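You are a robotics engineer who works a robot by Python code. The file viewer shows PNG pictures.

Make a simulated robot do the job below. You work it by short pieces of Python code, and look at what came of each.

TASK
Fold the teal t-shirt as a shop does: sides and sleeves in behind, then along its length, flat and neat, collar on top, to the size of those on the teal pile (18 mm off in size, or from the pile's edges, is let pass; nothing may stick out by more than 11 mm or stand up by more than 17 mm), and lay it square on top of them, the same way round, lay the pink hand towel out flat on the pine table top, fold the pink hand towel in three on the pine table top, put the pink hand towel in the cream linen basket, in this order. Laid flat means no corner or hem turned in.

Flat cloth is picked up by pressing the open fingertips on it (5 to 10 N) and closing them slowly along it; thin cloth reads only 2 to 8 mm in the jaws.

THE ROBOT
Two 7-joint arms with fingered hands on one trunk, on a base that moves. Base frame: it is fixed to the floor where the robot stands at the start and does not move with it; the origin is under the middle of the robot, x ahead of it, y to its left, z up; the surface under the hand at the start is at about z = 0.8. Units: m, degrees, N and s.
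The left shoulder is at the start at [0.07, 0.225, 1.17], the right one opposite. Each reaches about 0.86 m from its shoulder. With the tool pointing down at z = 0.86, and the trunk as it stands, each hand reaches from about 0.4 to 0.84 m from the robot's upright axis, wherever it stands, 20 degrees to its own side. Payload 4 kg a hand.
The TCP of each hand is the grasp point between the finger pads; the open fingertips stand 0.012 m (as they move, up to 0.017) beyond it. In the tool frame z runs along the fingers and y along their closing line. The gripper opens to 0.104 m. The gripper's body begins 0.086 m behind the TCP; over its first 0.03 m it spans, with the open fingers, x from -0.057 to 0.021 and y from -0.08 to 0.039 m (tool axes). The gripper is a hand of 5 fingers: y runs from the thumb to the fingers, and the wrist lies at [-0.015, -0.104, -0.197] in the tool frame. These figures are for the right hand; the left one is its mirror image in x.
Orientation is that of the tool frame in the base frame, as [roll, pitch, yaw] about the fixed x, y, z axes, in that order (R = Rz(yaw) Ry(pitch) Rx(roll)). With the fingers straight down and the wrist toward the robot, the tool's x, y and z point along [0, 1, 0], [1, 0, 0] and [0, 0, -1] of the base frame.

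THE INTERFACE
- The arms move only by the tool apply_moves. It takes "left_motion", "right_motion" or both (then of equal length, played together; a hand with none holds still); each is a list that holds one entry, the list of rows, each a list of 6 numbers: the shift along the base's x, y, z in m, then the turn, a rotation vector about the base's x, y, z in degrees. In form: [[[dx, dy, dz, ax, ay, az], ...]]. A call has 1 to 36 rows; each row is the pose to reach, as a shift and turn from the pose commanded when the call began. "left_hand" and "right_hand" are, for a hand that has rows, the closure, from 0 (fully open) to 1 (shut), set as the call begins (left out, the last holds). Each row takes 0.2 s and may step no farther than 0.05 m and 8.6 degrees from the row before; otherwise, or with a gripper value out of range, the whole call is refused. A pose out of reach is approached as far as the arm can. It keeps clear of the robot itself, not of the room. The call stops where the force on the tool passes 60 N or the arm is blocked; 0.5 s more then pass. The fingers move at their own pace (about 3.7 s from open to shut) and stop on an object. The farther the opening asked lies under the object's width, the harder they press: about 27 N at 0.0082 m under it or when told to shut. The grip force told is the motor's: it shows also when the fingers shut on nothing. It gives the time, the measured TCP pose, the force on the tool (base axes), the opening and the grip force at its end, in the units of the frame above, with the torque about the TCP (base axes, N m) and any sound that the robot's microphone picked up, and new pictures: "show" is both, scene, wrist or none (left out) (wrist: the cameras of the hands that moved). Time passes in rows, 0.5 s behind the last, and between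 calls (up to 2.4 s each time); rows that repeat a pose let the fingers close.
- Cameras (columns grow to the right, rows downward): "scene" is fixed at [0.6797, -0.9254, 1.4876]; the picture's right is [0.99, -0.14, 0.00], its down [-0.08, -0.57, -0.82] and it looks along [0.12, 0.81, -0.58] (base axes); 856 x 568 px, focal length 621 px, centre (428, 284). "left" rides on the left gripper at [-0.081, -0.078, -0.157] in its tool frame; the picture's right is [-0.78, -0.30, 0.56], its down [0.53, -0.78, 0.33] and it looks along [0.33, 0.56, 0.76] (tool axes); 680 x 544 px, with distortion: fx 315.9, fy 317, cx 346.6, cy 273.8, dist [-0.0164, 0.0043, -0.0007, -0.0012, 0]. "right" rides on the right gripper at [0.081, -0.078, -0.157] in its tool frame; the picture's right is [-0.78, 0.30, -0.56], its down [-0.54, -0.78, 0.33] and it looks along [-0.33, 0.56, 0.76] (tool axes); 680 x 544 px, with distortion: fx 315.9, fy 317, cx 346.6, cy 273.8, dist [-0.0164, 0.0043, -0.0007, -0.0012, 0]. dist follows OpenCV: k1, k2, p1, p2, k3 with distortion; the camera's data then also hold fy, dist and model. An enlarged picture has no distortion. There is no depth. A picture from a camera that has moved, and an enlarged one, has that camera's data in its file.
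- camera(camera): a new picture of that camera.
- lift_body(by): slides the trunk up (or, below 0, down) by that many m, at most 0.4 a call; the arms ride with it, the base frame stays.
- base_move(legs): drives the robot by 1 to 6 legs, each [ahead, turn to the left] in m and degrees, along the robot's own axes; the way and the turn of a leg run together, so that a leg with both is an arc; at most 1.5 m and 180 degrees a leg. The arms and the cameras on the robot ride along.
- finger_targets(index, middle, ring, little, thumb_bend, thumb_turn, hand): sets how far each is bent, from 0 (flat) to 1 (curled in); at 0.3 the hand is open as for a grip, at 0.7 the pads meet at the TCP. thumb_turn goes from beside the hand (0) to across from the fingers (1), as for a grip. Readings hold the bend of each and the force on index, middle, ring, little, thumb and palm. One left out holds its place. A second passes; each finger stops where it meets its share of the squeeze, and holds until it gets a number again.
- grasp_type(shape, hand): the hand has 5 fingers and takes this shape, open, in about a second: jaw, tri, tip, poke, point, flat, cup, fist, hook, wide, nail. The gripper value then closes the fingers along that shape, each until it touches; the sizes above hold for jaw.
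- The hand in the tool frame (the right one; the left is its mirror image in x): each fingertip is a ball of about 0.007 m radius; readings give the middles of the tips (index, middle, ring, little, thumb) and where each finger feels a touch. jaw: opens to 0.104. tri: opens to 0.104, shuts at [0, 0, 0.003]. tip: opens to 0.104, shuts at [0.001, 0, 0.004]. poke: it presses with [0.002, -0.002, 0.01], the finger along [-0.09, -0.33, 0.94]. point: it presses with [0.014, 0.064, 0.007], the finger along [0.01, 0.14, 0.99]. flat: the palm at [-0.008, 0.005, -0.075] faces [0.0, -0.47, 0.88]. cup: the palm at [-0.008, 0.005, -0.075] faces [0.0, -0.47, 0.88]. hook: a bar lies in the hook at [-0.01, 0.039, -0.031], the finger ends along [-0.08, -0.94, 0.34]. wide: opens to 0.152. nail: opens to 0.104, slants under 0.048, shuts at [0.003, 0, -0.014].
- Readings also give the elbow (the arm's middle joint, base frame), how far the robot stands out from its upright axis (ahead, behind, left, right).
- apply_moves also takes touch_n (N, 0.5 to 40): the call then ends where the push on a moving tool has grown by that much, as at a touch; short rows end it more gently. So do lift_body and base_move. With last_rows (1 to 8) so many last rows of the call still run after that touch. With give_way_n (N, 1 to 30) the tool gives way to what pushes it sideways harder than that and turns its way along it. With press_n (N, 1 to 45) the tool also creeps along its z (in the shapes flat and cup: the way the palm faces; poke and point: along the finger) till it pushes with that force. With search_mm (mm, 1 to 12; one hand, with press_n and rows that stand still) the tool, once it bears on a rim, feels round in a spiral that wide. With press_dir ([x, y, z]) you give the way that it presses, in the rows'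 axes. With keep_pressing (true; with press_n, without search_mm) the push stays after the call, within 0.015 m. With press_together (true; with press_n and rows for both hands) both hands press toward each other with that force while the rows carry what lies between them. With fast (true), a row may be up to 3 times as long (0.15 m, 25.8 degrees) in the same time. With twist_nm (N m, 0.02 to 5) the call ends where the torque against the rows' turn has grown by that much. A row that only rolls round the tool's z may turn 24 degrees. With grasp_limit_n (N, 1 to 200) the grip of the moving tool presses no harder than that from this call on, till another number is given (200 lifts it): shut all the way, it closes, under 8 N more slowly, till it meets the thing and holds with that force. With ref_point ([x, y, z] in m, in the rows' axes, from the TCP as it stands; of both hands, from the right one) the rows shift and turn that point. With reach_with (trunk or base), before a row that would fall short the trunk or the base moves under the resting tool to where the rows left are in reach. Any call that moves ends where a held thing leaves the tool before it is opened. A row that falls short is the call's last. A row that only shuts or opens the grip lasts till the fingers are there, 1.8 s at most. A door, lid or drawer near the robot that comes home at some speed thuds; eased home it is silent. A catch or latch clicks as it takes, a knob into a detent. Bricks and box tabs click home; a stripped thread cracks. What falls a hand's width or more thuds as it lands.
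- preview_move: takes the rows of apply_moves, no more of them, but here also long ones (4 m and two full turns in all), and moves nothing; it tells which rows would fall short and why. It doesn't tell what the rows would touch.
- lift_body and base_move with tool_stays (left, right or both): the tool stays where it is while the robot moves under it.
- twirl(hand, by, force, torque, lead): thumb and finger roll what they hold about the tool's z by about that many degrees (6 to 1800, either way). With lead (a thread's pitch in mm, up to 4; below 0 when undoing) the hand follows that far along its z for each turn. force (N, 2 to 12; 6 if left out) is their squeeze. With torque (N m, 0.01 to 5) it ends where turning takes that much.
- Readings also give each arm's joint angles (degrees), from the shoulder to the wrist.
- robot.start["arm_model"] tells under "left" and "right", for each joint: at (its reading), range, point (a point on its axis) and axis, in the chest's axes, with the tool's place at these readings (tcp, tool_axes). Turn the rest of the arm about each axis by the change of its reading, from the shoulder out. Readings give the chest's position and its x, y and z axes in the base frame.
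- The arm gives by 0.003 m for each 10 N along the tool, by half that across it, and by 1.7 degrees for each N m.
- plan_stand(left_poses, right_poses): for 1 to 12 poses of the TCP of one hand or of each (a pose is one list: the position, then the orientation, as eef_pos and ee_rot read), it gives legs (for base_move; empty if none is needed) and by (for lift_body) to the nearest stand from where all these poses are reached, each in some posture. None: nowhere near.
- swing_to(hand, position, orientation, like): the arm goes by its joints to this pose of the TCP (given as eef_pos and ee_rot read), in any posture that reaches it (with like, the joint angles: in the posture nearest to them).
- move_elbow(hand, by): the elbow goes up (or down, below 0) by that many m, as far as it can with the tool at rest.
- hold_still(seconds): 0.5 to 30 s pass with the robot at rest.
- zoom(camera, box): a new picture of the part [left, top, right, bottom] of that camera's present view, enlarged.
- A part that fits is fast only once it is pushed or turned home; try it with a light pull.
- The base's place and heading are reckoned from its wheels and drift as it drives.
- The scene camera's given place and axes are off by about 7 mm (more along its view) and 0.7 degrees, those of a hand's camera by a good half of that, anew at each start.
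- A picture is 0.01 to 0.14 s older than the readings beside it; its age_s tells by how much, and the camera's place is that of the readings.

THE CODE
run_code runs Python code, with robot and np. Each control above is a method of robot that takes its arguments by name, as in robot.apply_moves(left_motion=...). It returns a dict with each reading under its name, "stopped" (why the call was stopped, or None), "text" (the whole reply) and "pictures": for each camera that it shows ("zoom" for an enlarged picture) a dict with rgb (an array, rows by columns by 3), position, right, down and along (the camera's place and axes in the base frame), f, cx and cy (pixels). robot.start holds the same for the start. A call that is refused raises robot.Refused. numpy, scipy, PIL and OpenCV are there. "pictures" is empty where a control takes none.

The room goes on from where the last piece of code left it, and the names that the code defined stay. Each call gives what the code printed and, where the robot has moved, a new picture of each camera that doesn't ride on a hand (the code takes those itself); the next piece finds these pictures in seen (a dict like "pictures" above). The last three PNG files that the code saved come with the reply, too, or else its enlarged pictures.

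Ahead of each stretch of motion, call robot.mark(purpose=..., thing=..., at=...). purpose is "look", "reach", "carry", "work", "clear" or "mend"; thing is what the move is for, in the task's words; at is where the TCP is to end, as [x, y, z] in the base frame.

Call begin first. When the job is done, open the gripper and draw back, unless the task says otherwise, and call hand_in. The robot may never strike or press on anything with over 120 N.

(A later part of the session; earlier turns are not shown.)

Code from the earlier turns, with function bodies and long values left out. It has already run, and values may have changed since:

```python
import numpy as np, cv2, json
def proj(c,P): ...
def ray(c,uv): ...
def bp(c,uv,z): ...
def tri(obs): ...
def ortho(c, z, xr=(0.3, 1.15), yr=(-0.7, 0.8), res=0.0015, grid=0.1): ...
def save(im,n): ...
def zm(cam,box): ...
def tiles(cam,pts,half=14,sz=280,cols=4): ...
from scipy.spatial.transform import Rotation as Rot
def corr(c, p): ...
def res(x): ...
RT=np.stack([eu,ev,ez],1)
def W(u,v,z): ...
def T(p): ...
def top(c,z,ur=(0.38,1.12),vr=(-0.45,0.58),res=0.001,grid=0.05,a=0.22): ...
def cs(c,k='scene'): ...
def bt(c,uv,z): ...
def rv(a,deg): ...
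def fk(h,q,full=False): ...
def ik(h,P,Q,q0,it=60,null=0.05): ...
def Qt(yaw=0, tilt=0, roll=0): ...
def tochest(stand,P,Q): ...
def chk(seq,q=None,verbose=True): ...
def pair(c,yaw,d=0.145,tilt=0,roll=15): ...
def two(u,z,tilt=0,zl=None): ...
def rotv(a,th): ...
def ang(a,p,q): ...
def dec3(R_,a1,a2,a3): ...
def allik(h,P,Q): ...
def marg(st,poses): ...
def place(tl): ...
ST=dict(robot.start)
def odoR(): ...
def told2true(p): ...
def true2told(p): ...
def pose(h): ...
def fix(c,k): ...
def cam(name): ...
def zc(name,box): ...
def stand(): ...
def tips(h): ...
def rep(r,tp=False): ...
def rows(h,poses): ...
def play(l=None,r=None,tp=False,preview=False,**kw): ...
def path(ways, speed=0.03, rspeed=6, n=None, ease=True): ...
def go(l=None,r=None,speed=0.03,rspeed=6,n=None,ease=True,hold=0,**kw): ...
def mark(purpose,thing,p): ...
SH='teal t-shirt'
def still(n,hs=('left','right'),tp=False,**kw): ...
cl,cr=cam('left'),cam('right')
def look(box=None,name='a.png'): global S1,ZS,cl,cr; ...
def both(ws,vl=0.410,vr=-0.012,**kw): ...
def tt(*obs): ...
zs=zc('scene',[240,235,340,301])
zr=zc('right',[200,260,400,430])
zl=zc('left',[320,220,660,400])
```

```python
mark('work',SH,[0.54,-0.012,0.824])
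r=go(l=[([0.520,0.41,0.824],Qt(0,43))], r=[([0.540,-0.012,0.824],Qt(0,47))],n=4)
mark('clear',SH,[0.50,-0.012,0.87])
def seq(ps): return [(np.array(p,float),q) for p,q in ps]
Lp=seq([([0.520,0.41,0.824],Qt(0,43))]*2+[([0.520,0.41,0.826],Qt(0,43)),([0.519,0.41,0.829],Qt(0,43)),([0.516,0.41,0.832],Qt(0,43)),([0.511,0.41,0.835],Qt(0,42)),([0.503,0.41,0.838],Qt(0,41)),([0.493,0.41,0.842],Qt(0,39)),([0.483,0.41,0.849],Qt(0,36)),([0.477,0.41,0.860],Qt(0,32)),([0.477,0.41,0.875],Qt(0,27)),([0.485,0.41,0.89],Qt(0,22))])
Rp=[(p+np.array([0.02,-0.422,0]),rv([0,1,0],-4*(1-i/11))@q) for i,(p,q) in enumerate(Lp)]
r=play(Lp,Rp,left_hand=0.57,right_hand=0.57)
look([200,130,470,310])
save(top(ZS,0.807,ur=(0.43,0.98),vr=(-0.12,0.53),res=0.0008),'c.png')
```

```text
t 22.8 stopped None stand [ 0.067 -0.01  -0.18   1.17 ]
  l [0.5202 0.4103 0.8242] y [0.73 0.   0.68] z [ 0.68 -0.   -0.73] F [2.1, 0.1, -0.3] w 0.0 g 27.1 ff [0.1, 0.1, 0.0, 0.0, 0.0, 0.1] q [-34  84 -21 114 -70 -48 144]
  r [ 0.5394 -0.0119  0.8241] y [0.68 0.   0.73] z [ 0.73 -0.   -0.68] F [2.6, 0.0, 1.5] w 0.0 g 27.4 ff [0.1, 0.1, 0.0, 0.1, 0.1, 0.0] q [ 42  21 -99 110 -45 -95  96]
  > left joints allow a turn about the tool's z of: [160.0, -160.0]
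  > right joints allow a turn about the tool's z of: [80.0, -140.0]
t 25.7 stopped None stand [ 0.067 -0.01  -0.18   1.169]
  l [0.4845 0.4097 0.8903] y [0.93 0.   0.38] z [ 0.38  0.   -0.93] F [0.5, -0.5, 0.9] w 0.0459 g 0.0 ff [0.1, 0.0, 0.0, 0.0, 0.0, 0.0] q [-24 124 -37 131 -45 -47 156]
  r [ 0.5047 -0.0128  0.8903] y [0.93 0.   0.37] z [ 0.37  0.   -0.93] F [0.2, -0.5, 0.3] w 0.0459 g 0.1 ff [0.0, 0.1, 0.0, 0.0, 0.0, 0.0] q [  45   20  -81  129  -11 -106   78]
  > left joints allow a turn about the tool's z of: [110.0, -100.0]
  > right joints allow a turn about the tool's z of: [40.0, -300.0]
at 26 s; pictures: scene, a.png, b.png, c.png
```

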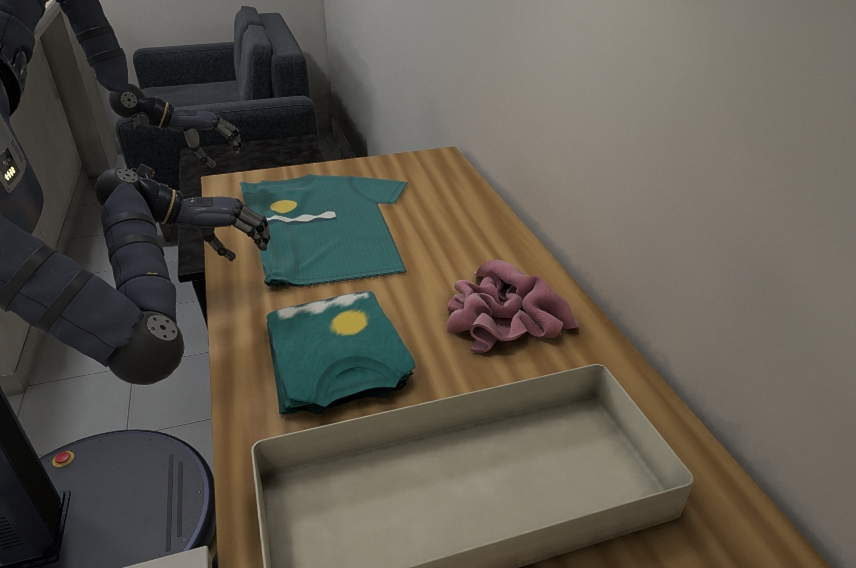

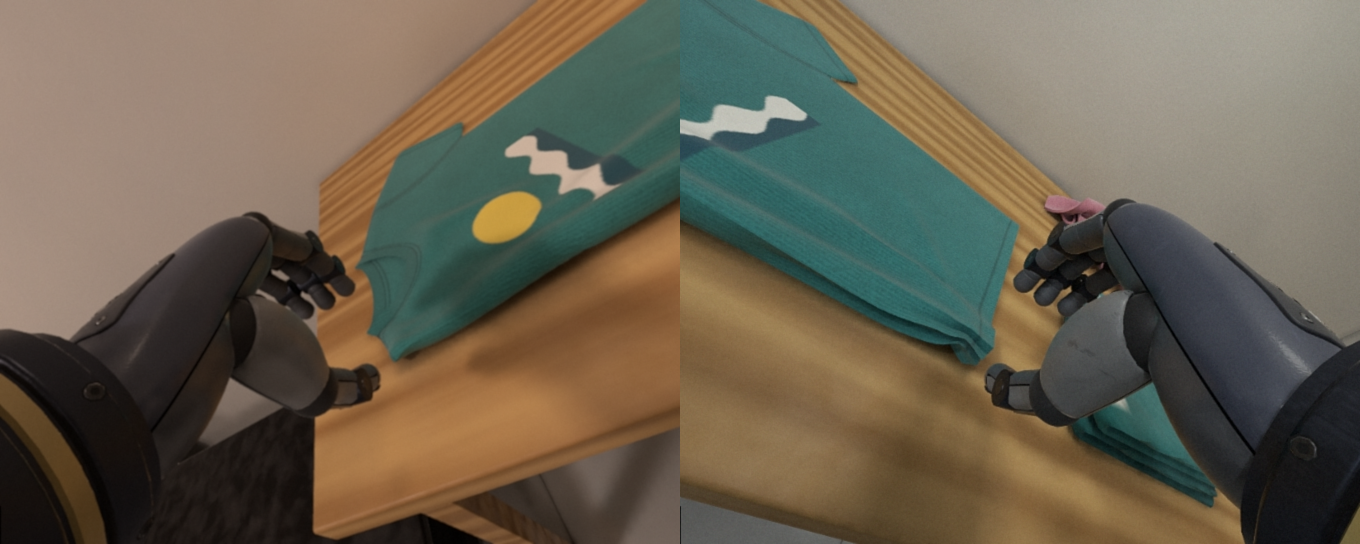

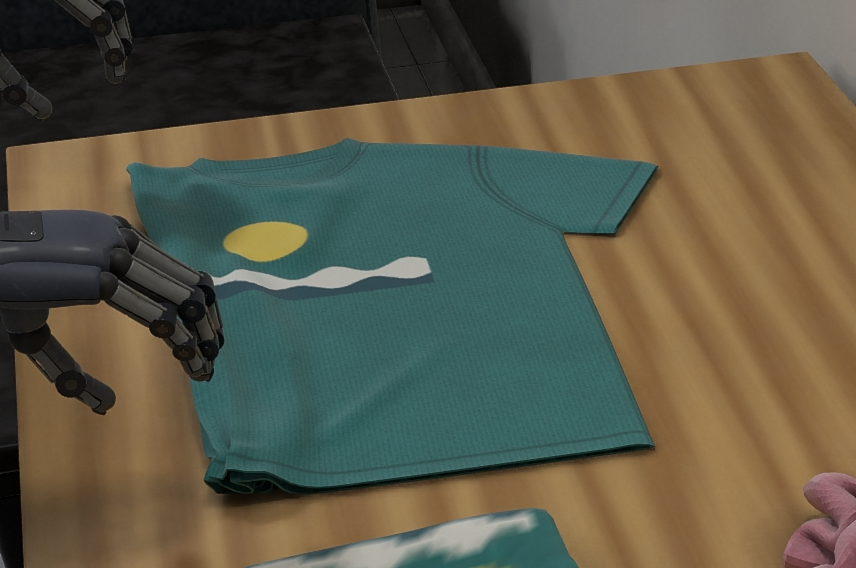

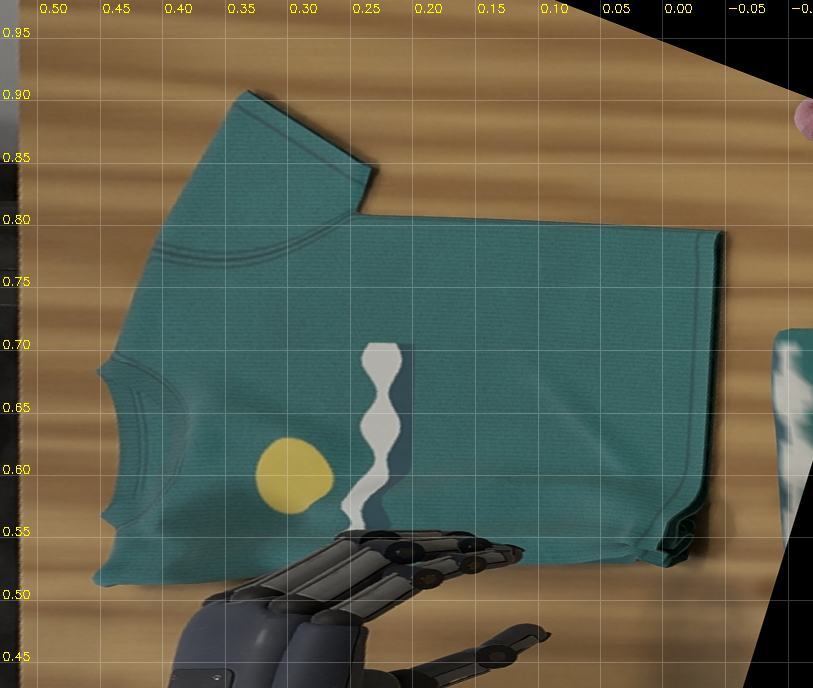

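```python
YW=-2.56
def two2(du,z,tilt=0,dz=0): return {'left':([0.734+du,0.40,z+dz],Qt(YW,tilt)),'right':([0.715+du,-0.018,z],Qt(YW,tilt))}
tk=[two2(*a) for a in [(0,0.813),(-0.09,0.95),(-0.18,1.02,0),(-0.18,1.02,-15),(-0.12,0.92,-30),(-0.06,0.86,-45),(-0.015,0.825,-45),(0.02,0.85,-30)]]
for zc_ in (1.17,1.12):
  for u in (0.067,0.10,0.13,0.15):
    print(zc_,u,[round(marg((u,-0.01,0,zc_),p)) for p in tk])
zs=zc('scene',[250,245,330,298]); save(zs['rgb'],'a.png')
save(zc('right',[120,200,360,400])['rgb'],'b.png')
```

```text
1.17 0.067 [35, 39, 25, 36, 38, -99, -99, -99]
1.17 0.1 [38, 36, 20, 30, 38, 27, -99, 10]
1.17 0.13 [40, 30, 15, 24, 38, 32, 12, 29]
1.17 0.15 [41, 26, 12, 21, 38, 34, 26, 32]
1.12 0.067 [37, 40, 28, 35, 34, 6, -99, -99]
1.12 0.1 [40, 36, 22, 32, 34, 29, -99, 16]
1.12 0.13 [41, 30, 17, 27, 34, 30, 20, 30]
1.12 0.15 [40, 26, 15, 24, 34, 31, 29, 33]
at 26 s; pictures: a.png, b.png
```

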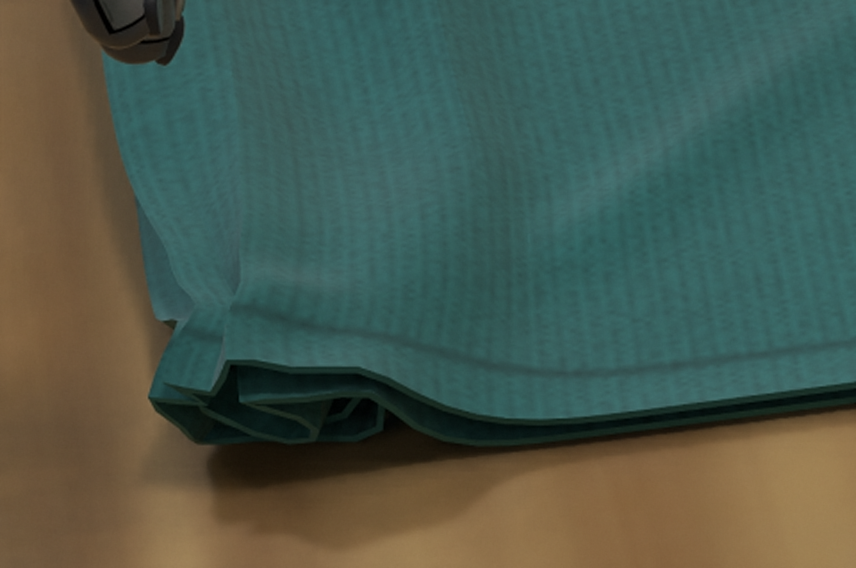

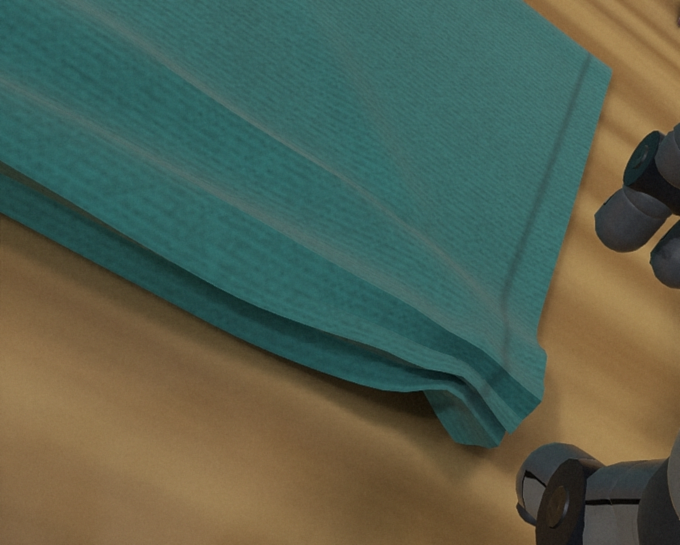

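```python
mark('reach',SH,[0.734,0.40,0.83])
r=rep(robot.base_move(legs=[[0.07,0]]))
r=go(l=[([0.68,0.402,0.875],Qt(YW,5)),([0.734,0.400,0.832],Qt(YW,0.7))], r=[([0.67,-0.016,0.875],Qt(YW,5)),([0.715,-0.018,0.832],Qt(YW,0.7))],speed=0.03,left_hand=0.64,right_hand=0.64,tp=True)
Sprev=ZS
look()
rg=dict(ur=(0.45,0.98),vr=(-0.12,0.53),res=0.001)
a=top(Sprev,0.805,**rg)
save(np.hstack([cv2.addWeighted(a,0.5,top(cl,0.805,**rg),0.5,0),cv2.addWeighted(a,0.5,top(cr,0.805,**rg),0.5,0)]),'b.png')
```

```text
t 27.3 stopped None stand [ 0.135 -0.007 -0.08   1.169]
  l [0.5534 0.4092 0.8899] y [0.93 0.   0.37] z [ 0.37  0.   -0.93] F [1.9, -0.5, 1.3] w 0.0459 g 0.0 ff [0.0, 0.0, 0.0, 0.0, 0.1, 0.1] q [-25 125 -37 131 -45 -47 156]
  r [ 0.5737 -0.0133  0.8902] y [0.93 0.   0.38] z [ 0.38  0.   -0.93] F [1.1, 0.1, 0.2] w 0.0459 g 0.1 ff [0.1, 0.1, 0.1, 0.1, 0.0, 0.1] q [  45   20  -81  129  -11 -106   78]
t 29.6 stopped None stand [ 0.135 -0.007 -0.08   1.169]
  l [0.7354 0.3993 0.8312] y [ 1.   -0.05  0.01] z [ 0.01 -0.   -1.  ] F [0.1, -0.5, 1.1] w 0.0364 g 0.2 ff [0.0, 0.0, 0.0, 0.1, 0.1, 0.0] q [-61 140   6  88  -4  -4 141]
    tips [[0.7619, 0.3922, 0.8277], [0.7621, 0.4096, 0.8271], [0.7626, 0.4247, 0.8313], [0.7667, 0.4399, 0.843], [0.7084, 0.4008, 0.8284]]
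  r [ 0.7164 -0.0179  0.8311] y [ 1.   -0.05  0.01] z [ 0.01  0.   -1.  ] F [-0.5, 0.1, -1.1] w 0.0378 g 0.0 ff [0.0, 0.1, 0.0, 0.0, 0.0, 0.0] q [ 51  14 -65  92  18 -86  65]
    tips [[0.7423, -0.0134, 0.8276], [0.7417, -0.0303, 0.8268], [0.7418, -0.0469, 0.8317], [0.7437, -0.0611, 0.8432], [0.6911, -0.0169, 0.8279]]
  > left joints allow a turn about the tool's z of: [20.0, -10.0]
  > right joints allow a turn about the tool's z of: [110.0, -150.0]
at 30 s; pictures: scene, a.png, b.png
```

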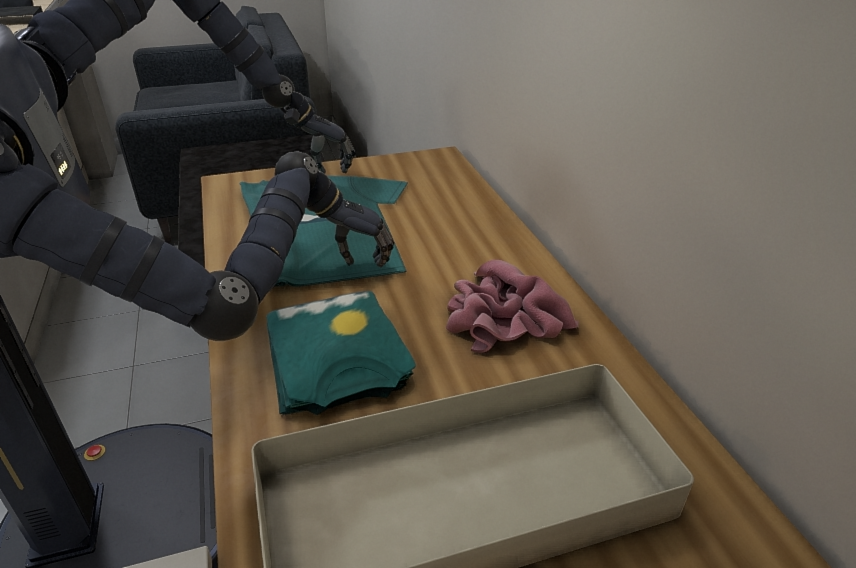

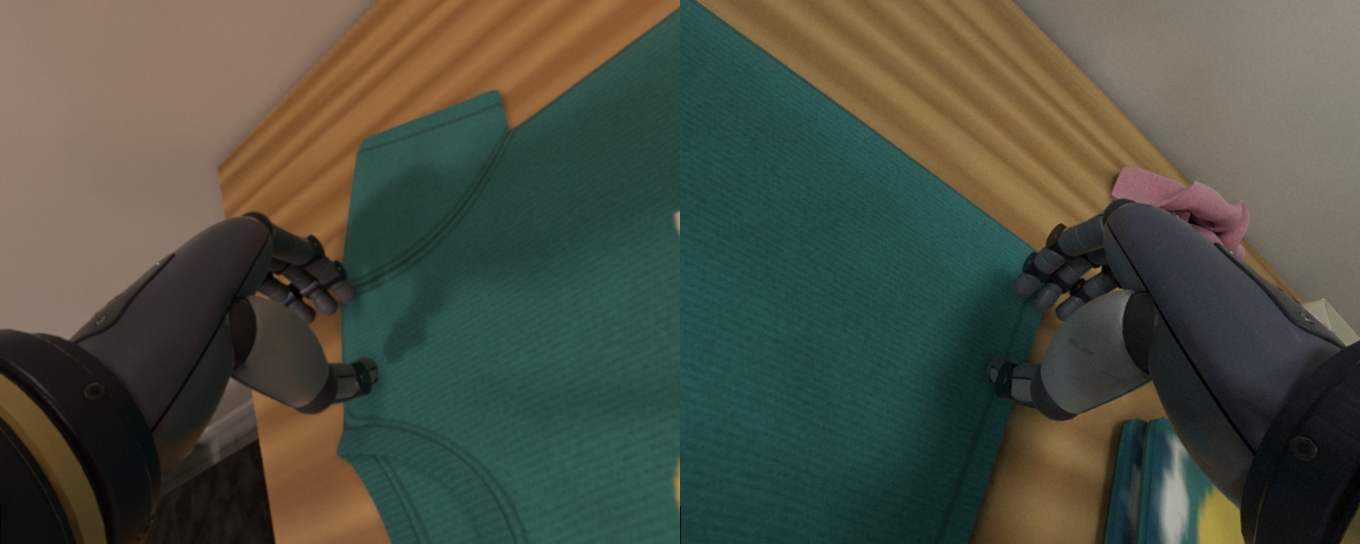

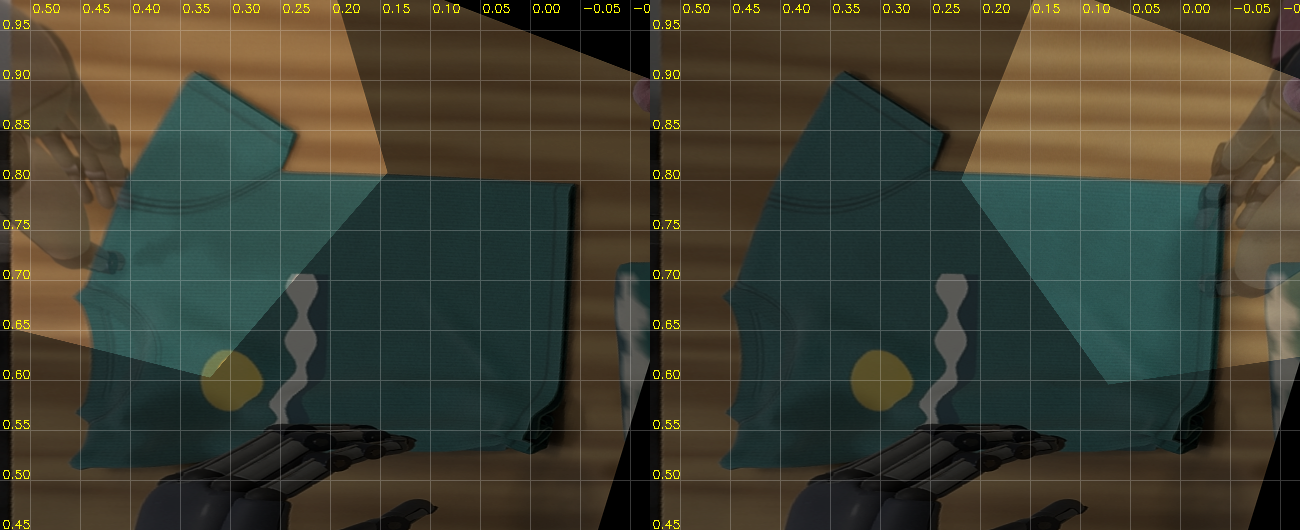

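```python
def both2(ws,**kw):
    return go(l=[([0.734+du,0.401,z],Qt(YW,t)) for du,z,t in ws], r=[([0.715+du,-0.019,z],Qt(YW,t)) for du,z,t in ws],**kw)
o=both2([(0,0.813,0),(-0.09,0.95,-5),(-0.18,1.02,-12),(-0.12,0.92,-30),(-0.06,0.86,-45),(-0.015,0.825,-45)],speed=0.025,preview=True)
a=allik('left',*tochest(stand(),*pose('left')))
for m,q,e in zip(*a):
    if e[1]>0.2: print(round(m),np.round(q).astype(int),np.round(e,2))
print(ST['left_elbow'])
```

```text
left hand would fall short: row 19, 20, 21, 22, 23, 24, 25 (row 19: joint 2, 7 at its end (1 is at the shoulder); short by 0.024 m and 4.0 degrees; another posture of the arm reaches the last pose; with reach_with the robot looks for a place from which the rows are in reach)
left fingertips at the last pose, as now bent (base frame): [[0.659, 0.51, 0.804], [0.657, 0.527, 0.804], [0.658, 0.543, 0.807], [0.666, 0.56, 0.813], [0.622, 0.512, 0.842]]
right fingertips at the last pose, as now bent (base frame): [[0.708, 0.104, 0.804], [0.71, 0.087, 0.804], [0.715, 0.071, 0.807], [0.727, 0.058, 0.813], [0.673, 0.094, 0.842]]
31 [ 29  13  22  87  17 -84 -25] [ 0.24  0.31 -0.27]
32 [ 27  17  18  87  21 -83 -21] [ 0.23  0.33 -0.27]
34 [ 26  21  14  87  24 -81 -17] [ 0.22  0.35 -0.27]
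35 [ 25  24  10  87  28 -80 -13] [ 0.21  0.36 -0.26]
38 [ 25  28   6  87  32 -77  -9] [ 0.21  0.38 -0.25]
40 [ 24  32   1  87  35 -75  -5] [ 0.2   0.4  -0.25]
42 [ 24  36  -3  87  38 -73  -2] [ 0.2   0.42 -0.23]
45 [ 25  40  -8  87  41 -70   2] [ 0.19  0.44 -0.22]
48 [ 26  44 -13  87  44 -67   5] [ 0.19  0.45 -0.21]
51 [ 27  48 -19  87  47 -64   8] [ 0.19  0.47 -0.19]
54 [ 30  52 -25  87  50 -61  12] [ 0.19  0.48 -0.17]
57 [ 33  56 -32  87  53 -57  15] [ 0.19  0.49 -0.15]
57 [ 37  59 -40  87  55 -54  18] [ 0.19  0.5  -0.14]
57 [ 43  62 -49  87  57 -50  21] [ 0.2   0.51 -0.12]
57 [ 50  64 -60  87  60 -47  24] [ 0.2   0.51 -0.1 ]
57 [ 59  66 -72  87  62 -43  27] [ 0.2   0.52 -0.07]
57 [ 68  66 -86  87  64 -39  30] [ 0.21  0.52 -0.05]
48 [ 78  66 -99  87  66 -35  33] [ 0.22  0.52 -0.03]
35 [  88   65 -112   87   67  -32   36] [ 0.23  0.52 -0.01]
23 [  96   63 -124   87   69  -28   39] [0.23 0.51 0.01]
13 [ 102   61 -134   87   70  -24   42] [0.24 0.51 0.02]
4 [ 108   58 -143   87   70  -20   46] [0.25 0.5  0.04]
-3 [-69 126  29  87  70 -16  51] [0.26 0.49 0.06]
0 [-66 129  22  87  68 -12  57] [0.27 0.48 0.07]
2 [-64 133  16  87  62  -8  68] [0.28 0.46 0.08]
4 [-62 137  11  87  41  -4  94] [0.3  0.45 0.1 ]
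4 [-62 141   6  87 -20  -3 159] [0.31 0.43 0.11]
2 [ -61  145    1   87  -56   -6 -161] [0.32 0.41 0.11]
-2 [ -61  149   -3   87  -66  -10 -146] [0.33 0.4  0.12]
-6 [ -62  153   -7   87  -70  -14 -139] [0.34 0.38 0.12]
-10 [ -62  157  -11   87  -70  -18 -133] [0.35 0.36 0.12]
-14 [ -63  161  -16   87  -70  -22 -129] [0.36 0.34 0.12]
-13 [ 115   15  160   87  -69  -26 -125] [0.36 0.32 0.12]
-9 [ 114   12  156   87  -68  -30 -122] [0.37 0.3  0.11]
-5 [ 112    8  152   87  -66  -34 -119] [0.38 0.28 0.11]
-1 [ 110    4  148   87  -65  -38 -116] [0.38 0.26 0.1 ]
4 [ 108    1  143   87  -63  -42 -113] [0.39 0.24 0.08]
8 [ 105   -2  139   87  -61  -45 -110] [0.39 0.23 0.07]
13 [ 102   -5  134   87  -58  -49 -107] [0.4  0.21 0.06]
16 [ 42  -7  49  87  -7 -87 -50] [ 0.3   0.2  -0.23]
19 [ 40  -4  44  87  -3 -87 -46] [ 0.29  0.22 -0.25]
22 [ 37  -1  39  87   1 -87 -41] [ 0.28  0.23 -0.25]
25 [ 34   2  35  87   5 -87 -37] [ 0.27  0.25 -0.26]
29 [ 32   6  31  87   9 -86 -33] [ 0.26  0.27 -0.27]
29 [ 30   9  26  87  13 -86 -29] [ 0.25  0.29 -0.27]
[0.364, 0.496, 1.274]
at 30 s; pictures: scene
```

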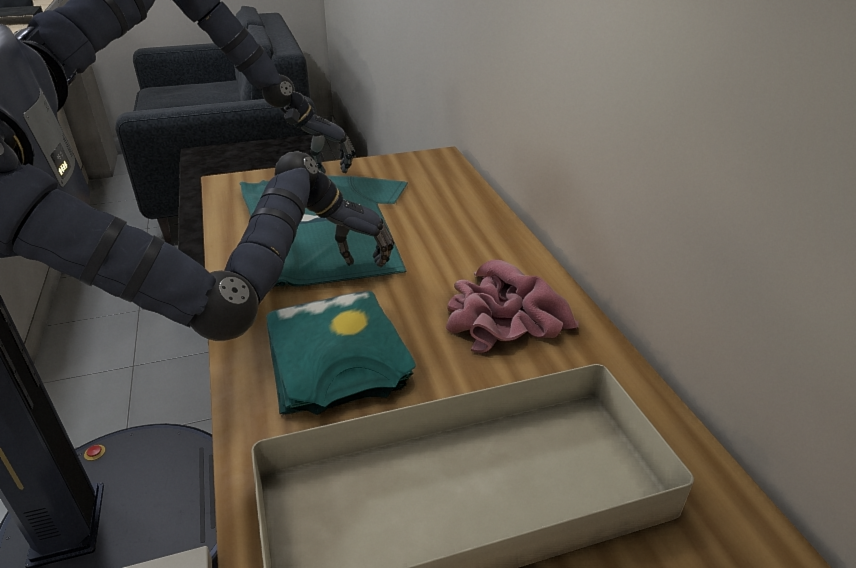

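```python
def fromchest(st,P):
    return rv([0,0,1],st[2])@P+np.array([st[0],st[1],st[3]])
st=stand(); qa=np.array(ST['left_joint angles'])
for P in ([0.735,0.40,0.831],[0.72,0.40,0.89],[0.68,0.40,0.90]):
    q1=ik('left',*tochest(st,P,Qt(YW,0.7)),qa,null=0)[0]
    q2=ik('left',*tochest(st,[0.734,0.40,0.89],Qt(YW,0.7)),[45,62,-50,88,57,-50,22],null=0)[0]
    print(np.round(q1),np.round(q2))
    print([np.round(fromchest(st,fk('left',q1+(q2-q1)*f)[0]),2).tolist() for f in np.linspace(0,1,9)])
```

```text
[-62. 140.   7.  87.  -3.  -3. 141.] [ 49.  65. -49.  91.  61. -57.  21.]
[[0.74, 0.4, 0.83], [0.75, 0.51, 0.91], [0.72, 0.61, 0.97], [0.68, 0.67, 0.98], [0.64, 0.69, 0.95], [0.64, 0.67, 0.91], [0.66, 0.61, 0.87], [0.7, 0.51, 0.87], [0.73, 0.4, 0.89]]
[-49. 142.  -1.  95.  -1.  -1. 141.] [ 49.  65. -49.  91.  61. -57.  21.]
[[0.72, 0.4, 0.89], [0.73, 0.5, 0.96], [0.71, 0.59, 1.0], [0.68, 0.64, 1.0], [0.65, 0.67, 0.97], [0.65, 0.65, 0.93], [0.67, 0.59, 0.89], [0.7, 0.5, 0.87], [0.73, 0.4, 0.89]]
[-42. 140.  -6. 104.  -3.  -5. 141.] [ 49.  65. -49.  91.  61. -57.  21.]
[[0.68, 0.4, 0.9], [0.7, 0.49, 0.96], [0.69, 0.56, 0.99], [0.67, 0.61, 0.99], [0.65, 0.63, 0.96], [0.65, 0.62, 0.92], [0.67, 0.57, 0.89], [0.7, 0.49, 0.88], [0.73, 0.4, 0.89]]
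at 30 s; pictures: none, as the robot has not moved
```

```python
def swing(h,P,Q,like=None):
    M=RT@odoR().T
    kw=dict(hand=h,position=[float(v) for v in true2told(P)],orientation=[float(v) for v in Rot.from_matrix(M@Q).as_euler('xyz',degrees=True)])
    if like is not None: kw['like']=[float(v) for v in like]
    return rep(robot.swing_to(**kw))
mark('reach',SH,[0.734,0.40,0.83])
r=go(l=[([0.69,0.40,0.90],Qt(YW,0.7))],speed=0.035)
try:
    r=swing('left',[0.725,0.40,0.895],Qt(YW,0.7),[49,65,-49,91,61,-57,21])
except robot.Refused as e: print('refused',e)
```

```text
t 31.1 stopped None stand [ 0.135 -0.007 -0.08   1.169]
  l [0.6891 0.4005 0.9004] y [ 1.   -0.04  0.01] z [ 0.01 -0.   -1.  ] F [0.4, -1.1, -1.2] w 0.0364 g 0.0 ff [0.0, 0.0, 0.1, 0.1, 0.0, 0.0] q [-42 140  -6 103  -1  -4 140]
  r [ 0.7159 -0.018   0.831 ] y [ 1.   -0.05  0.01] z [ 0.01 -0.   -1.  ] F [-0.6, -0.1, -0.4] w 0.0378 g 0.0 ff [0.0, 0.1, 0.0, 0.1, 0.0, 0.0] q [ 51  14 -65  92  18 -87  65]
  > left joints allow a turn about the tool's z of: [90.0, -10.0]
t 34.5 stopped None stand [ 0.135 -0.007 -0.08   1.168]
  l [0.7252 0.3996 0.8952] y [ 1.   -0.05  0.01] z [ 0.01  0.   -1.  ] F [0.7, 2.1, 1.0] w 0.0364 g 0.1 ff [0.0, 0.0, 0.0, 0.0, 0.0, 0.1] q [ 45  67 -46  95  61 -58  22]
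  r [ 0.7161 -0.018   0.831 ] y [ 1.   -0.05  0.01] z [ 0.01 -0.   -1.  ] F [0.0, -0.4, 0.0] w 0.0378 g 0.0 ff [0.0, 0.0, 0.0, 0.0, 0.0, 0.0] q [ 51  14 -65  92  18 -87  65]
at 34 s; pictures: scene
```

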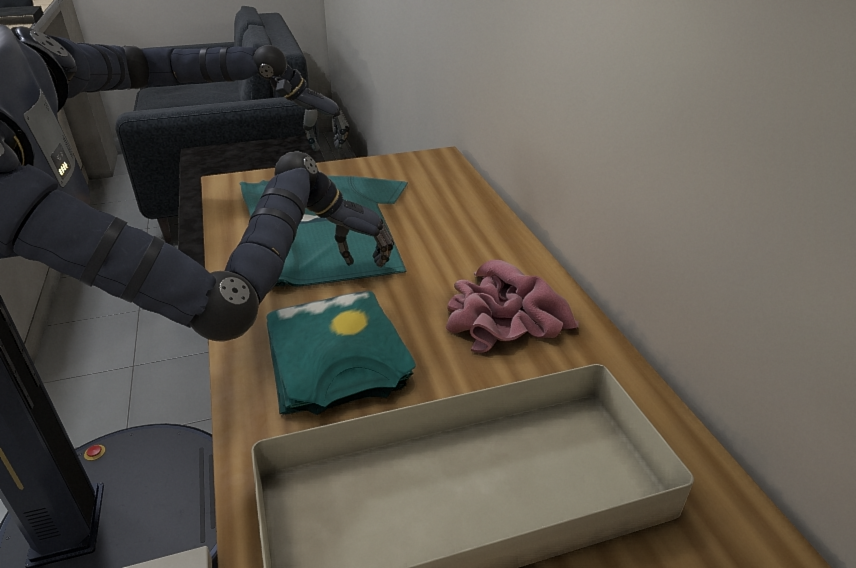

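```python
o=both2([(0,0.813,0),(-0.09,0.95,-5),(-0.18,1.02,-12),(-0.12,0.92,-30),(-0.06,0.86,-45),(-0.015,0.825,-45)],speed=0.025,preview=True)
mark('reach',SH,[0.733,0.399,0.813])
r=go(l=[([0.733,0.399,0.835],Qt(YW,0.7)),([0.733,0.399,0.816],Qt(YW,0.7))], r=[([0.7145,-0.018,0.825],Qt(YW,0.7)),([0.7145,-0.018,0.816],Qt(YW,0.7))],speed=0.02)
r=go(l=[([0.733,0.399,0.812],Qt(YW,0.7))], r=[([0.7145,-0.018,0.812],Qt(YW,0.7))],n=1,hold=2,press_n=7,tp=True)
look()
save(zm('scene',[310,230,410,296])['rgb'],'c.png')
```

```text
every row is in reach
left fingertips at the last pose, as now bent (base frame): [[0.659, 0.51, 0.804], [0.657, 0.527, 0.804], [0.658, 0.543, 0.806], [0.666, 0.56, 0.813], [0.622, 0.512, 0.842]]
right fingertips at the last pose, as now bent (base frame): [[0.708, 0.104, 0.804], [0.71, 0.087, 0.804], [0.715, 0.071, 0.807], [0.727, 0.058, 0.813], [0.673, 0.094, 0.842]]
t 36.1 stopped None stand [ 0.135 -0.007 -0.08   1.17 ]
  l [0.733  0.3992 0.8153] y [ 1.   -0.05  0.01] z [ 0.01  0.   -1.  ] F [1.3, -1.6, 2.4] w 0.0364 g 0.0 ff [0.0, 0.0, 0.0, 0.1, 0.0, 0.1] q [ 40  62 -49  88  56 -48  22]
  r [ 0.7136 -0.0184  0.8161] y [ 1.   -0.05  0.01] z [ 0.01 -0.   -1.  ] F [1.1, 0.2, 0.0] w 0.0378 g 0.1 ff [0.0, 0.1, 0.0, 0.1, 0.0, 0.0] q [ 50  14 -66  92  17 -85  65]
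  > left joints allow a turn about the tool's z of: [90.0, -150.0]
  > right joints allow a turn about the tool's z of: [100.0, -140.0]
t 37.2 stopped None stand [ 0.135 -0.007 -0.08   1.17 ]
  l [0.7324 0.3993 0.8132] y [ 1.   -0.04  0.02] z [ 0.02 -0.   -1.  ] F [2.7, -0.4, 5.0] w 0.0367 g 0.1 ff [0.0, 0.0, 0.1, 0.0, 0.0, 0.1] q [ 40  62 -49  87  56 -48  22]
    tips [[0.7589, 0.3924, 0.8098], [0.759, 0.4098, 0.8092], [0.7594, 0.4249, 0.8134], [0.7633, 0.4401, 0.8251], [0.7064, 0.4004, 0.8103]]
  r [ 0.7156 -0.0176  0.8133] y [ 1.   -0.04  0.01] z [ 0.01  0.   -1.  ] F [-0.3, -1.0, 10.1] w 0.0381 g 0.1 ff [0.0, 0.1, 0.0, 0.1, 0.0, 0.1] q [ 50  14 -66  91  16 -84  65]
    tips [[0.7414, -0.013, 0.8098], [0.7408, -0.0299, 0.809], [0.741, -0.0465, 0.8138], [0.7429, -0.0608, 0.8253], [0.6892, -0.0173, 0.8106]]
  > left joints allow a turn about the tool's z of: [90.0, -150.0]
  > right joints allow a turn about the tool's z of: [100.0, -140.0]
at 37 s; pictures: scene, a.png, c.png
```

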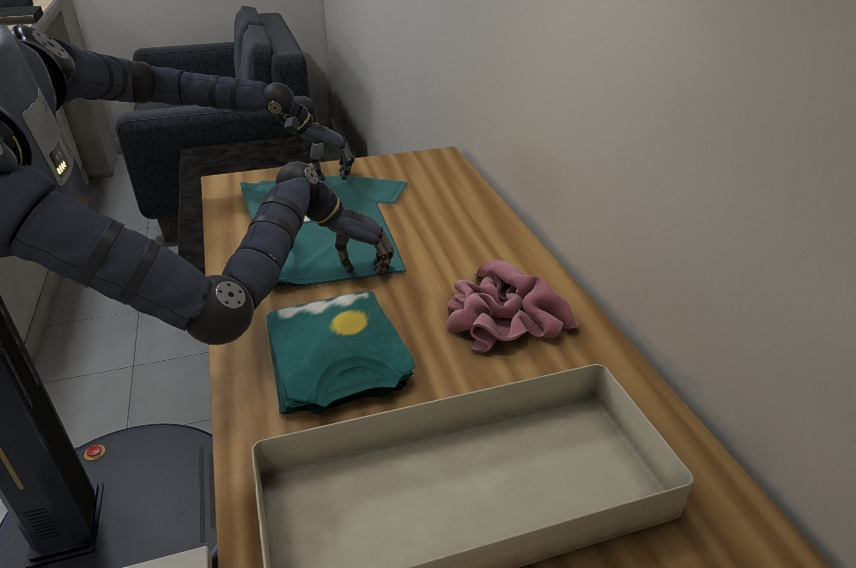

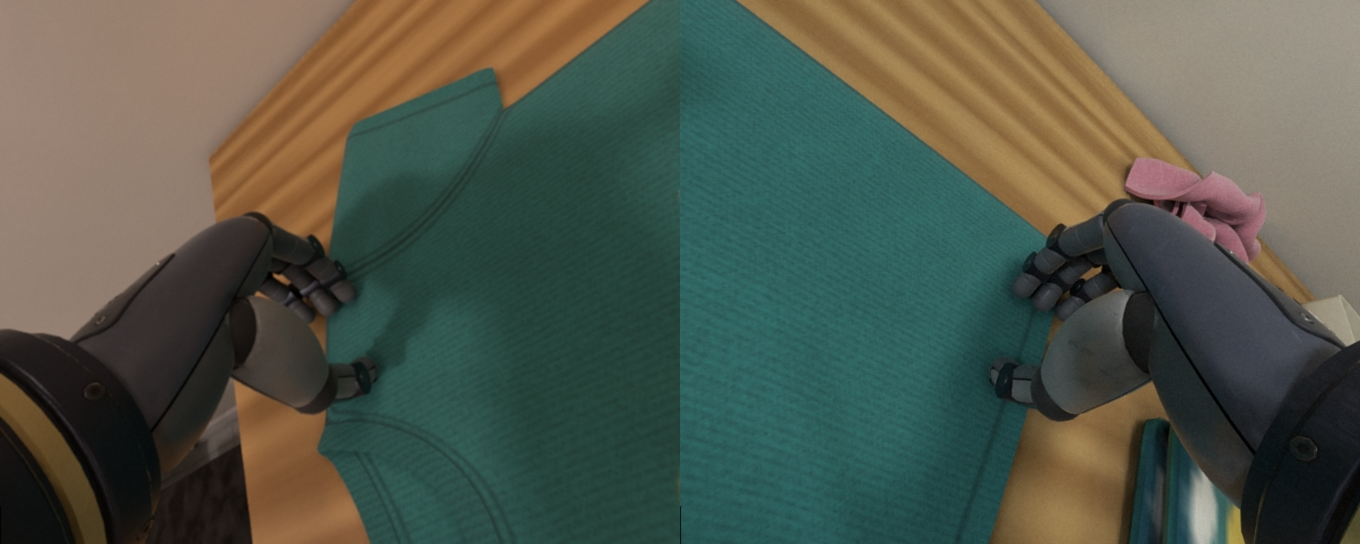

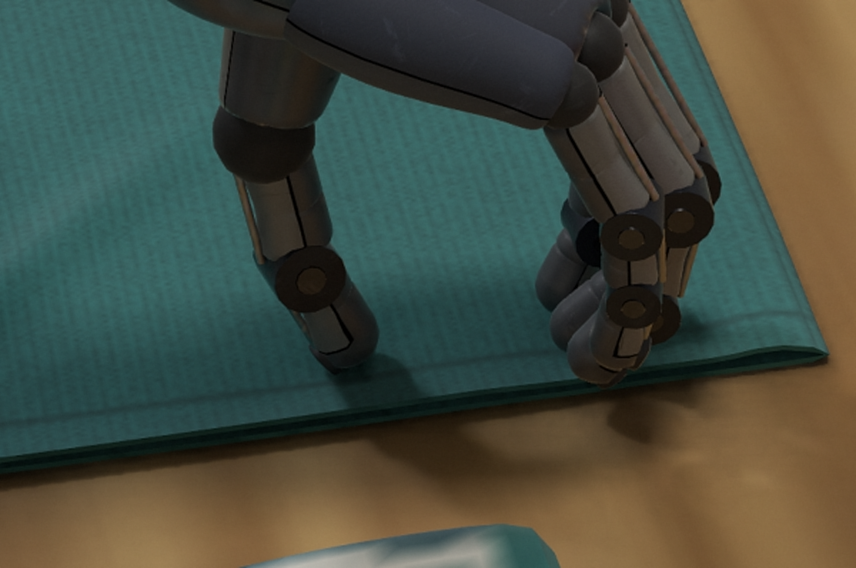

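```python
mark('work',SH,[0.733,0.399,0.813])
dt=rv([0,1,0],-0.9)
Pl,Ql=pose('left'); Pr,Qr=pose('right')
r=play([(Pl+[0,0,-0.0005],dt@Ql)]*7,[(Pr,dt@Qr)]*7,left_hand=1,right_hand=1,press_n=7,grasp_limit_n=12,tp=True)
look([250,150,460,290])
save(zm('scene',[310,230,410,296])['rgb'],'c.png')
```

```text
t 39.1 stopped None stand [ 0.135 -0.007 -0.08   1.17 ]
  l [0.7324 0.3986 0.814 ] y [ 1.   -0.04  0.02] z [ 0.02 -0.   -1.  ] F [0.7, -0.6, 8.8] w 0.0 g 12.4 ff [0.1, 0.1, 0.0, 0.1, 0.0, 0.0] q [ 40  62 -49  88  55 -47  23]
    tips [[0.7349, 0.3912, 0.8097], [0.7363, 0.4103, 0.8086], [0.7336, 0.426, 0.8132], [0.7352, 0.4413, 0.8267], [0.7191, 0.3991, 0.8104]]
  r [ 0.7157 -0.0171  0.8142] y [ 1.   -0.04  0.03] z [ 0.03  0.   -1.  ] F [-1.5, -0.2, 9.2] w 0.0 g 12.2 ff [0.0, 0.1, 0.0, 0.1, 0.1, 0.0] q [ 49  14 -66  91  15 -84  65]
    tips [[0.7182, -0.0115, 0.8095], [0.718, -0.0283, 0.8106], [0.7147, -0.0451, 0.8133], [0.7154, -0.0596, 0.8274], [0.7044, -0.0181, 0.8098]]
  > left joints allow a turn about the tool's z of: [90.0, -160.0]
  > right joints allow a turn about the tool's z of: [60.0, -150.0]
at 39 s; pictures: scene, a.png, b.png, c.png
```

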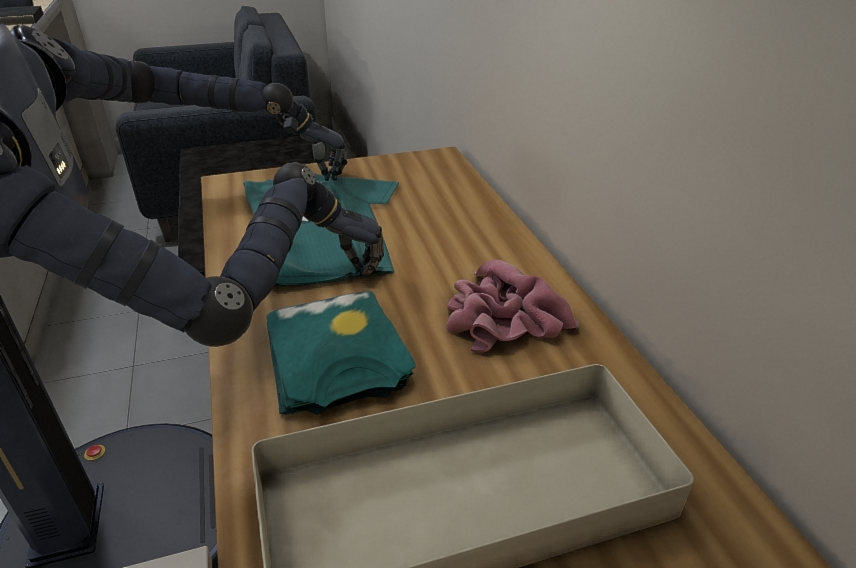

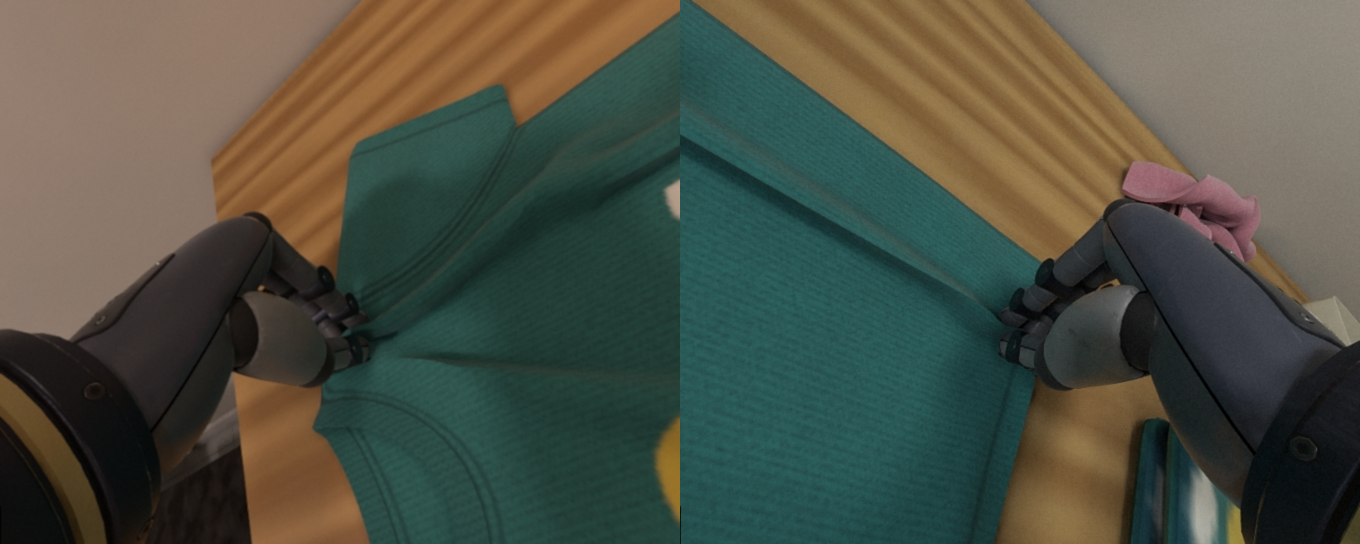

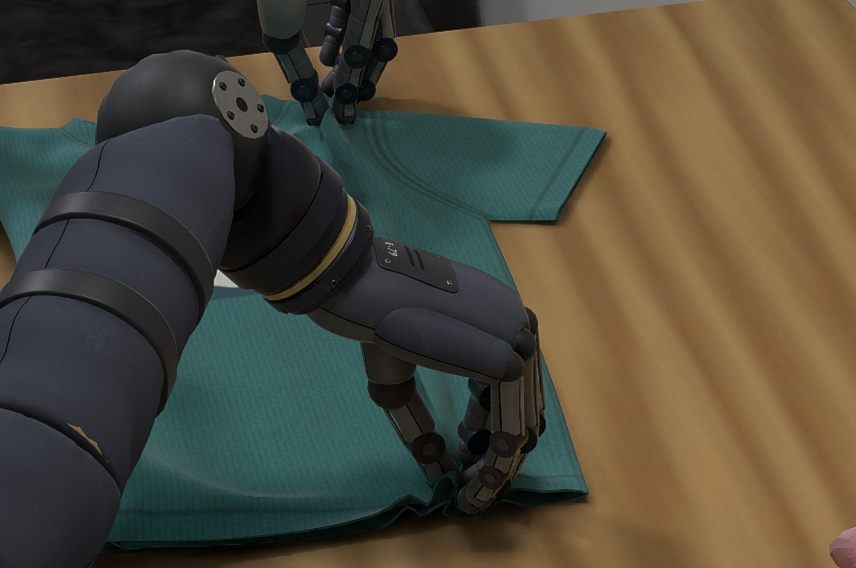

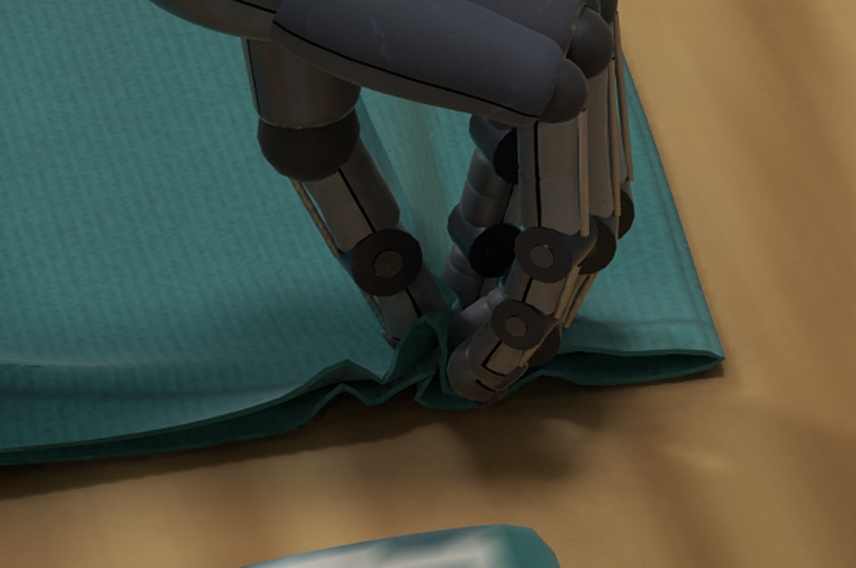

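```python
mark('work',SH,[0.57,0.40,0.99])
r=both2([(-0.004,0.845,0),(-0.035,0.905,-3),(-0.09,0.96,-8),(-0.16,0.992,-12)],speed=0.02)
look([200,80,440,310])
```

```text
t 42.9 stopped None stand [ 0.135 -0.007 -0.08   1.17 ]
  l [0.5746 0.4014 0.987 ] y [ 0.98 -0.04 -0.2 ] z [-0.2   0.01 -0.98] F [3.3, -0.5, 1.0] w 0.0 g 12.4 ff [0.1, 0.0, 0.1, 0.1, 0.0, 0.0] q [ 47  90 -41 118  82 -73  27]
  r [ 0.5543 -0.02    0.9863] y [ 0.98 -0.05 -0.21] z [-0.21  0.   -0.98] F [0.3, -0.3, -0.1] w 0.0 g 11.7 ff [0.0, 0.0, 0.0, 0.0, 0.0, 0.0] q [  73   18  -68  121   57 -116   90]
  > left joints allow a turn about the tool's z of: [180.0, -60.0]
  > right joints allow a turn about the tool's z of: [120.0, -240.0]
at 44 s; pictures: scene, a.png, b.png
```

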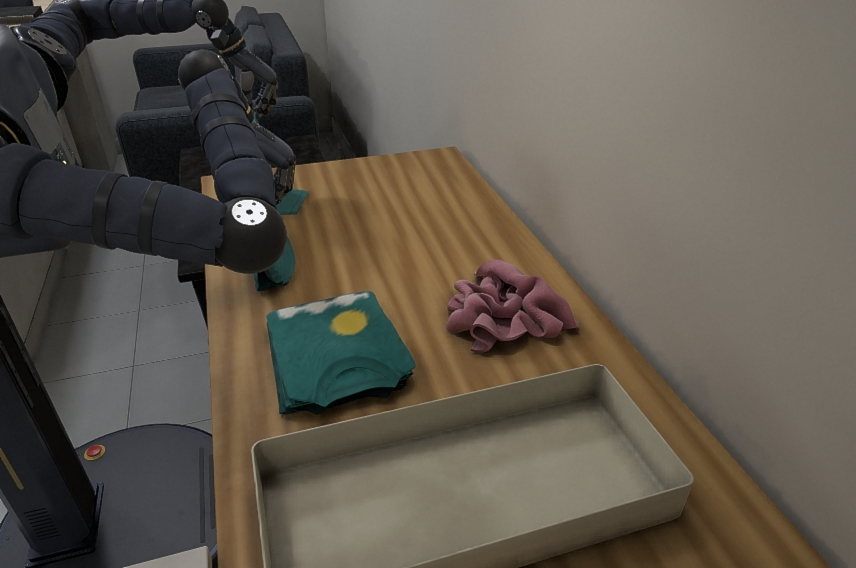

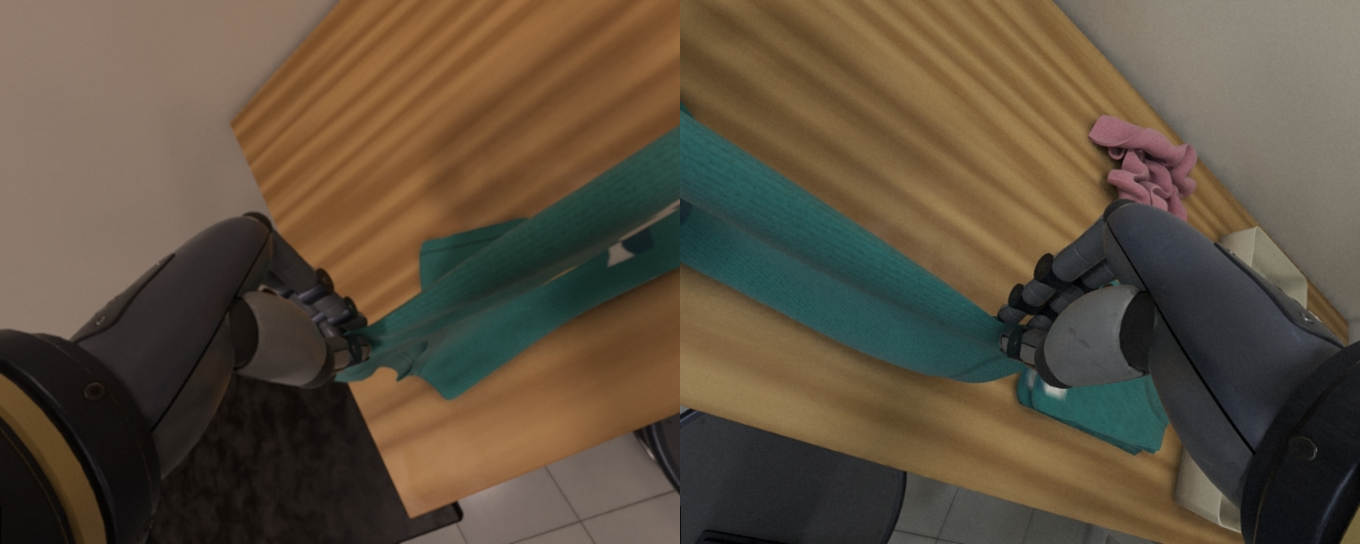

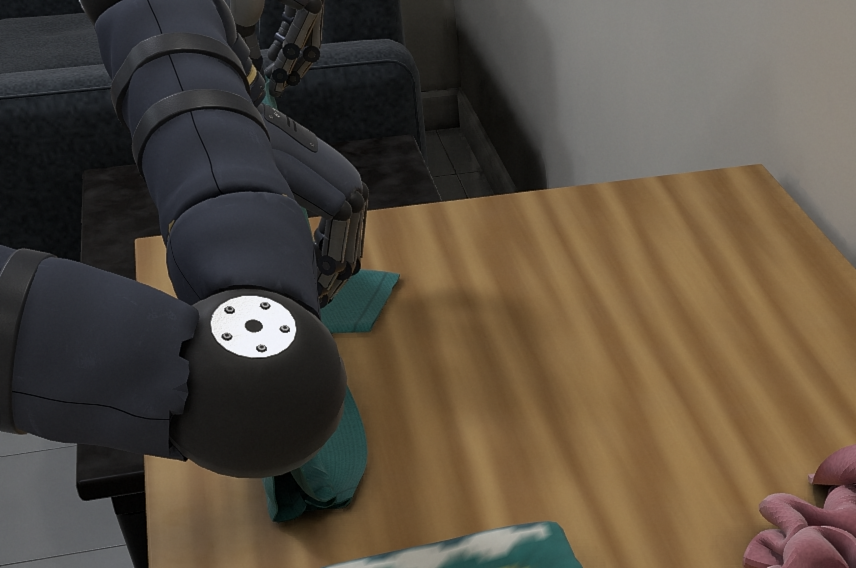

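```python
print(bt(ZS,(400,274),0.805),bt(ZS,(370,331),0.805),bt(cl,(422,242),0.805),bt(cl,(527,218),0.805),bt(cl,(447,400),0.805))
print(bt(ZS,(277,521),0.803),bt(ZS,(350,505),0.803))
zs=zc('scene',[235,240,325,300]); save(zs['rgb'],'a.png')
save(zc('left',[320,180,680,430])['rgb'],'b.png')
save(zc('right',[0,100,380,420])['rgb'],'c.png')
print(ST['right_elbow'])
```

```text
[0.6674 0.3603 0.805 ] [0.6233 0.2526 0.805 ] [0.668  0.3524 0.805 ] [0.6215 0.2523 0.805 ] [0.5071 0.4227 0.805 ]
[ 0.5145 -0.0236  0.803 ] [ 0.57   -0.0185  0.803 ]
[0.56, -0.228, 1.084]
at 44 s; pictures: a.png, b.png, c.png
```

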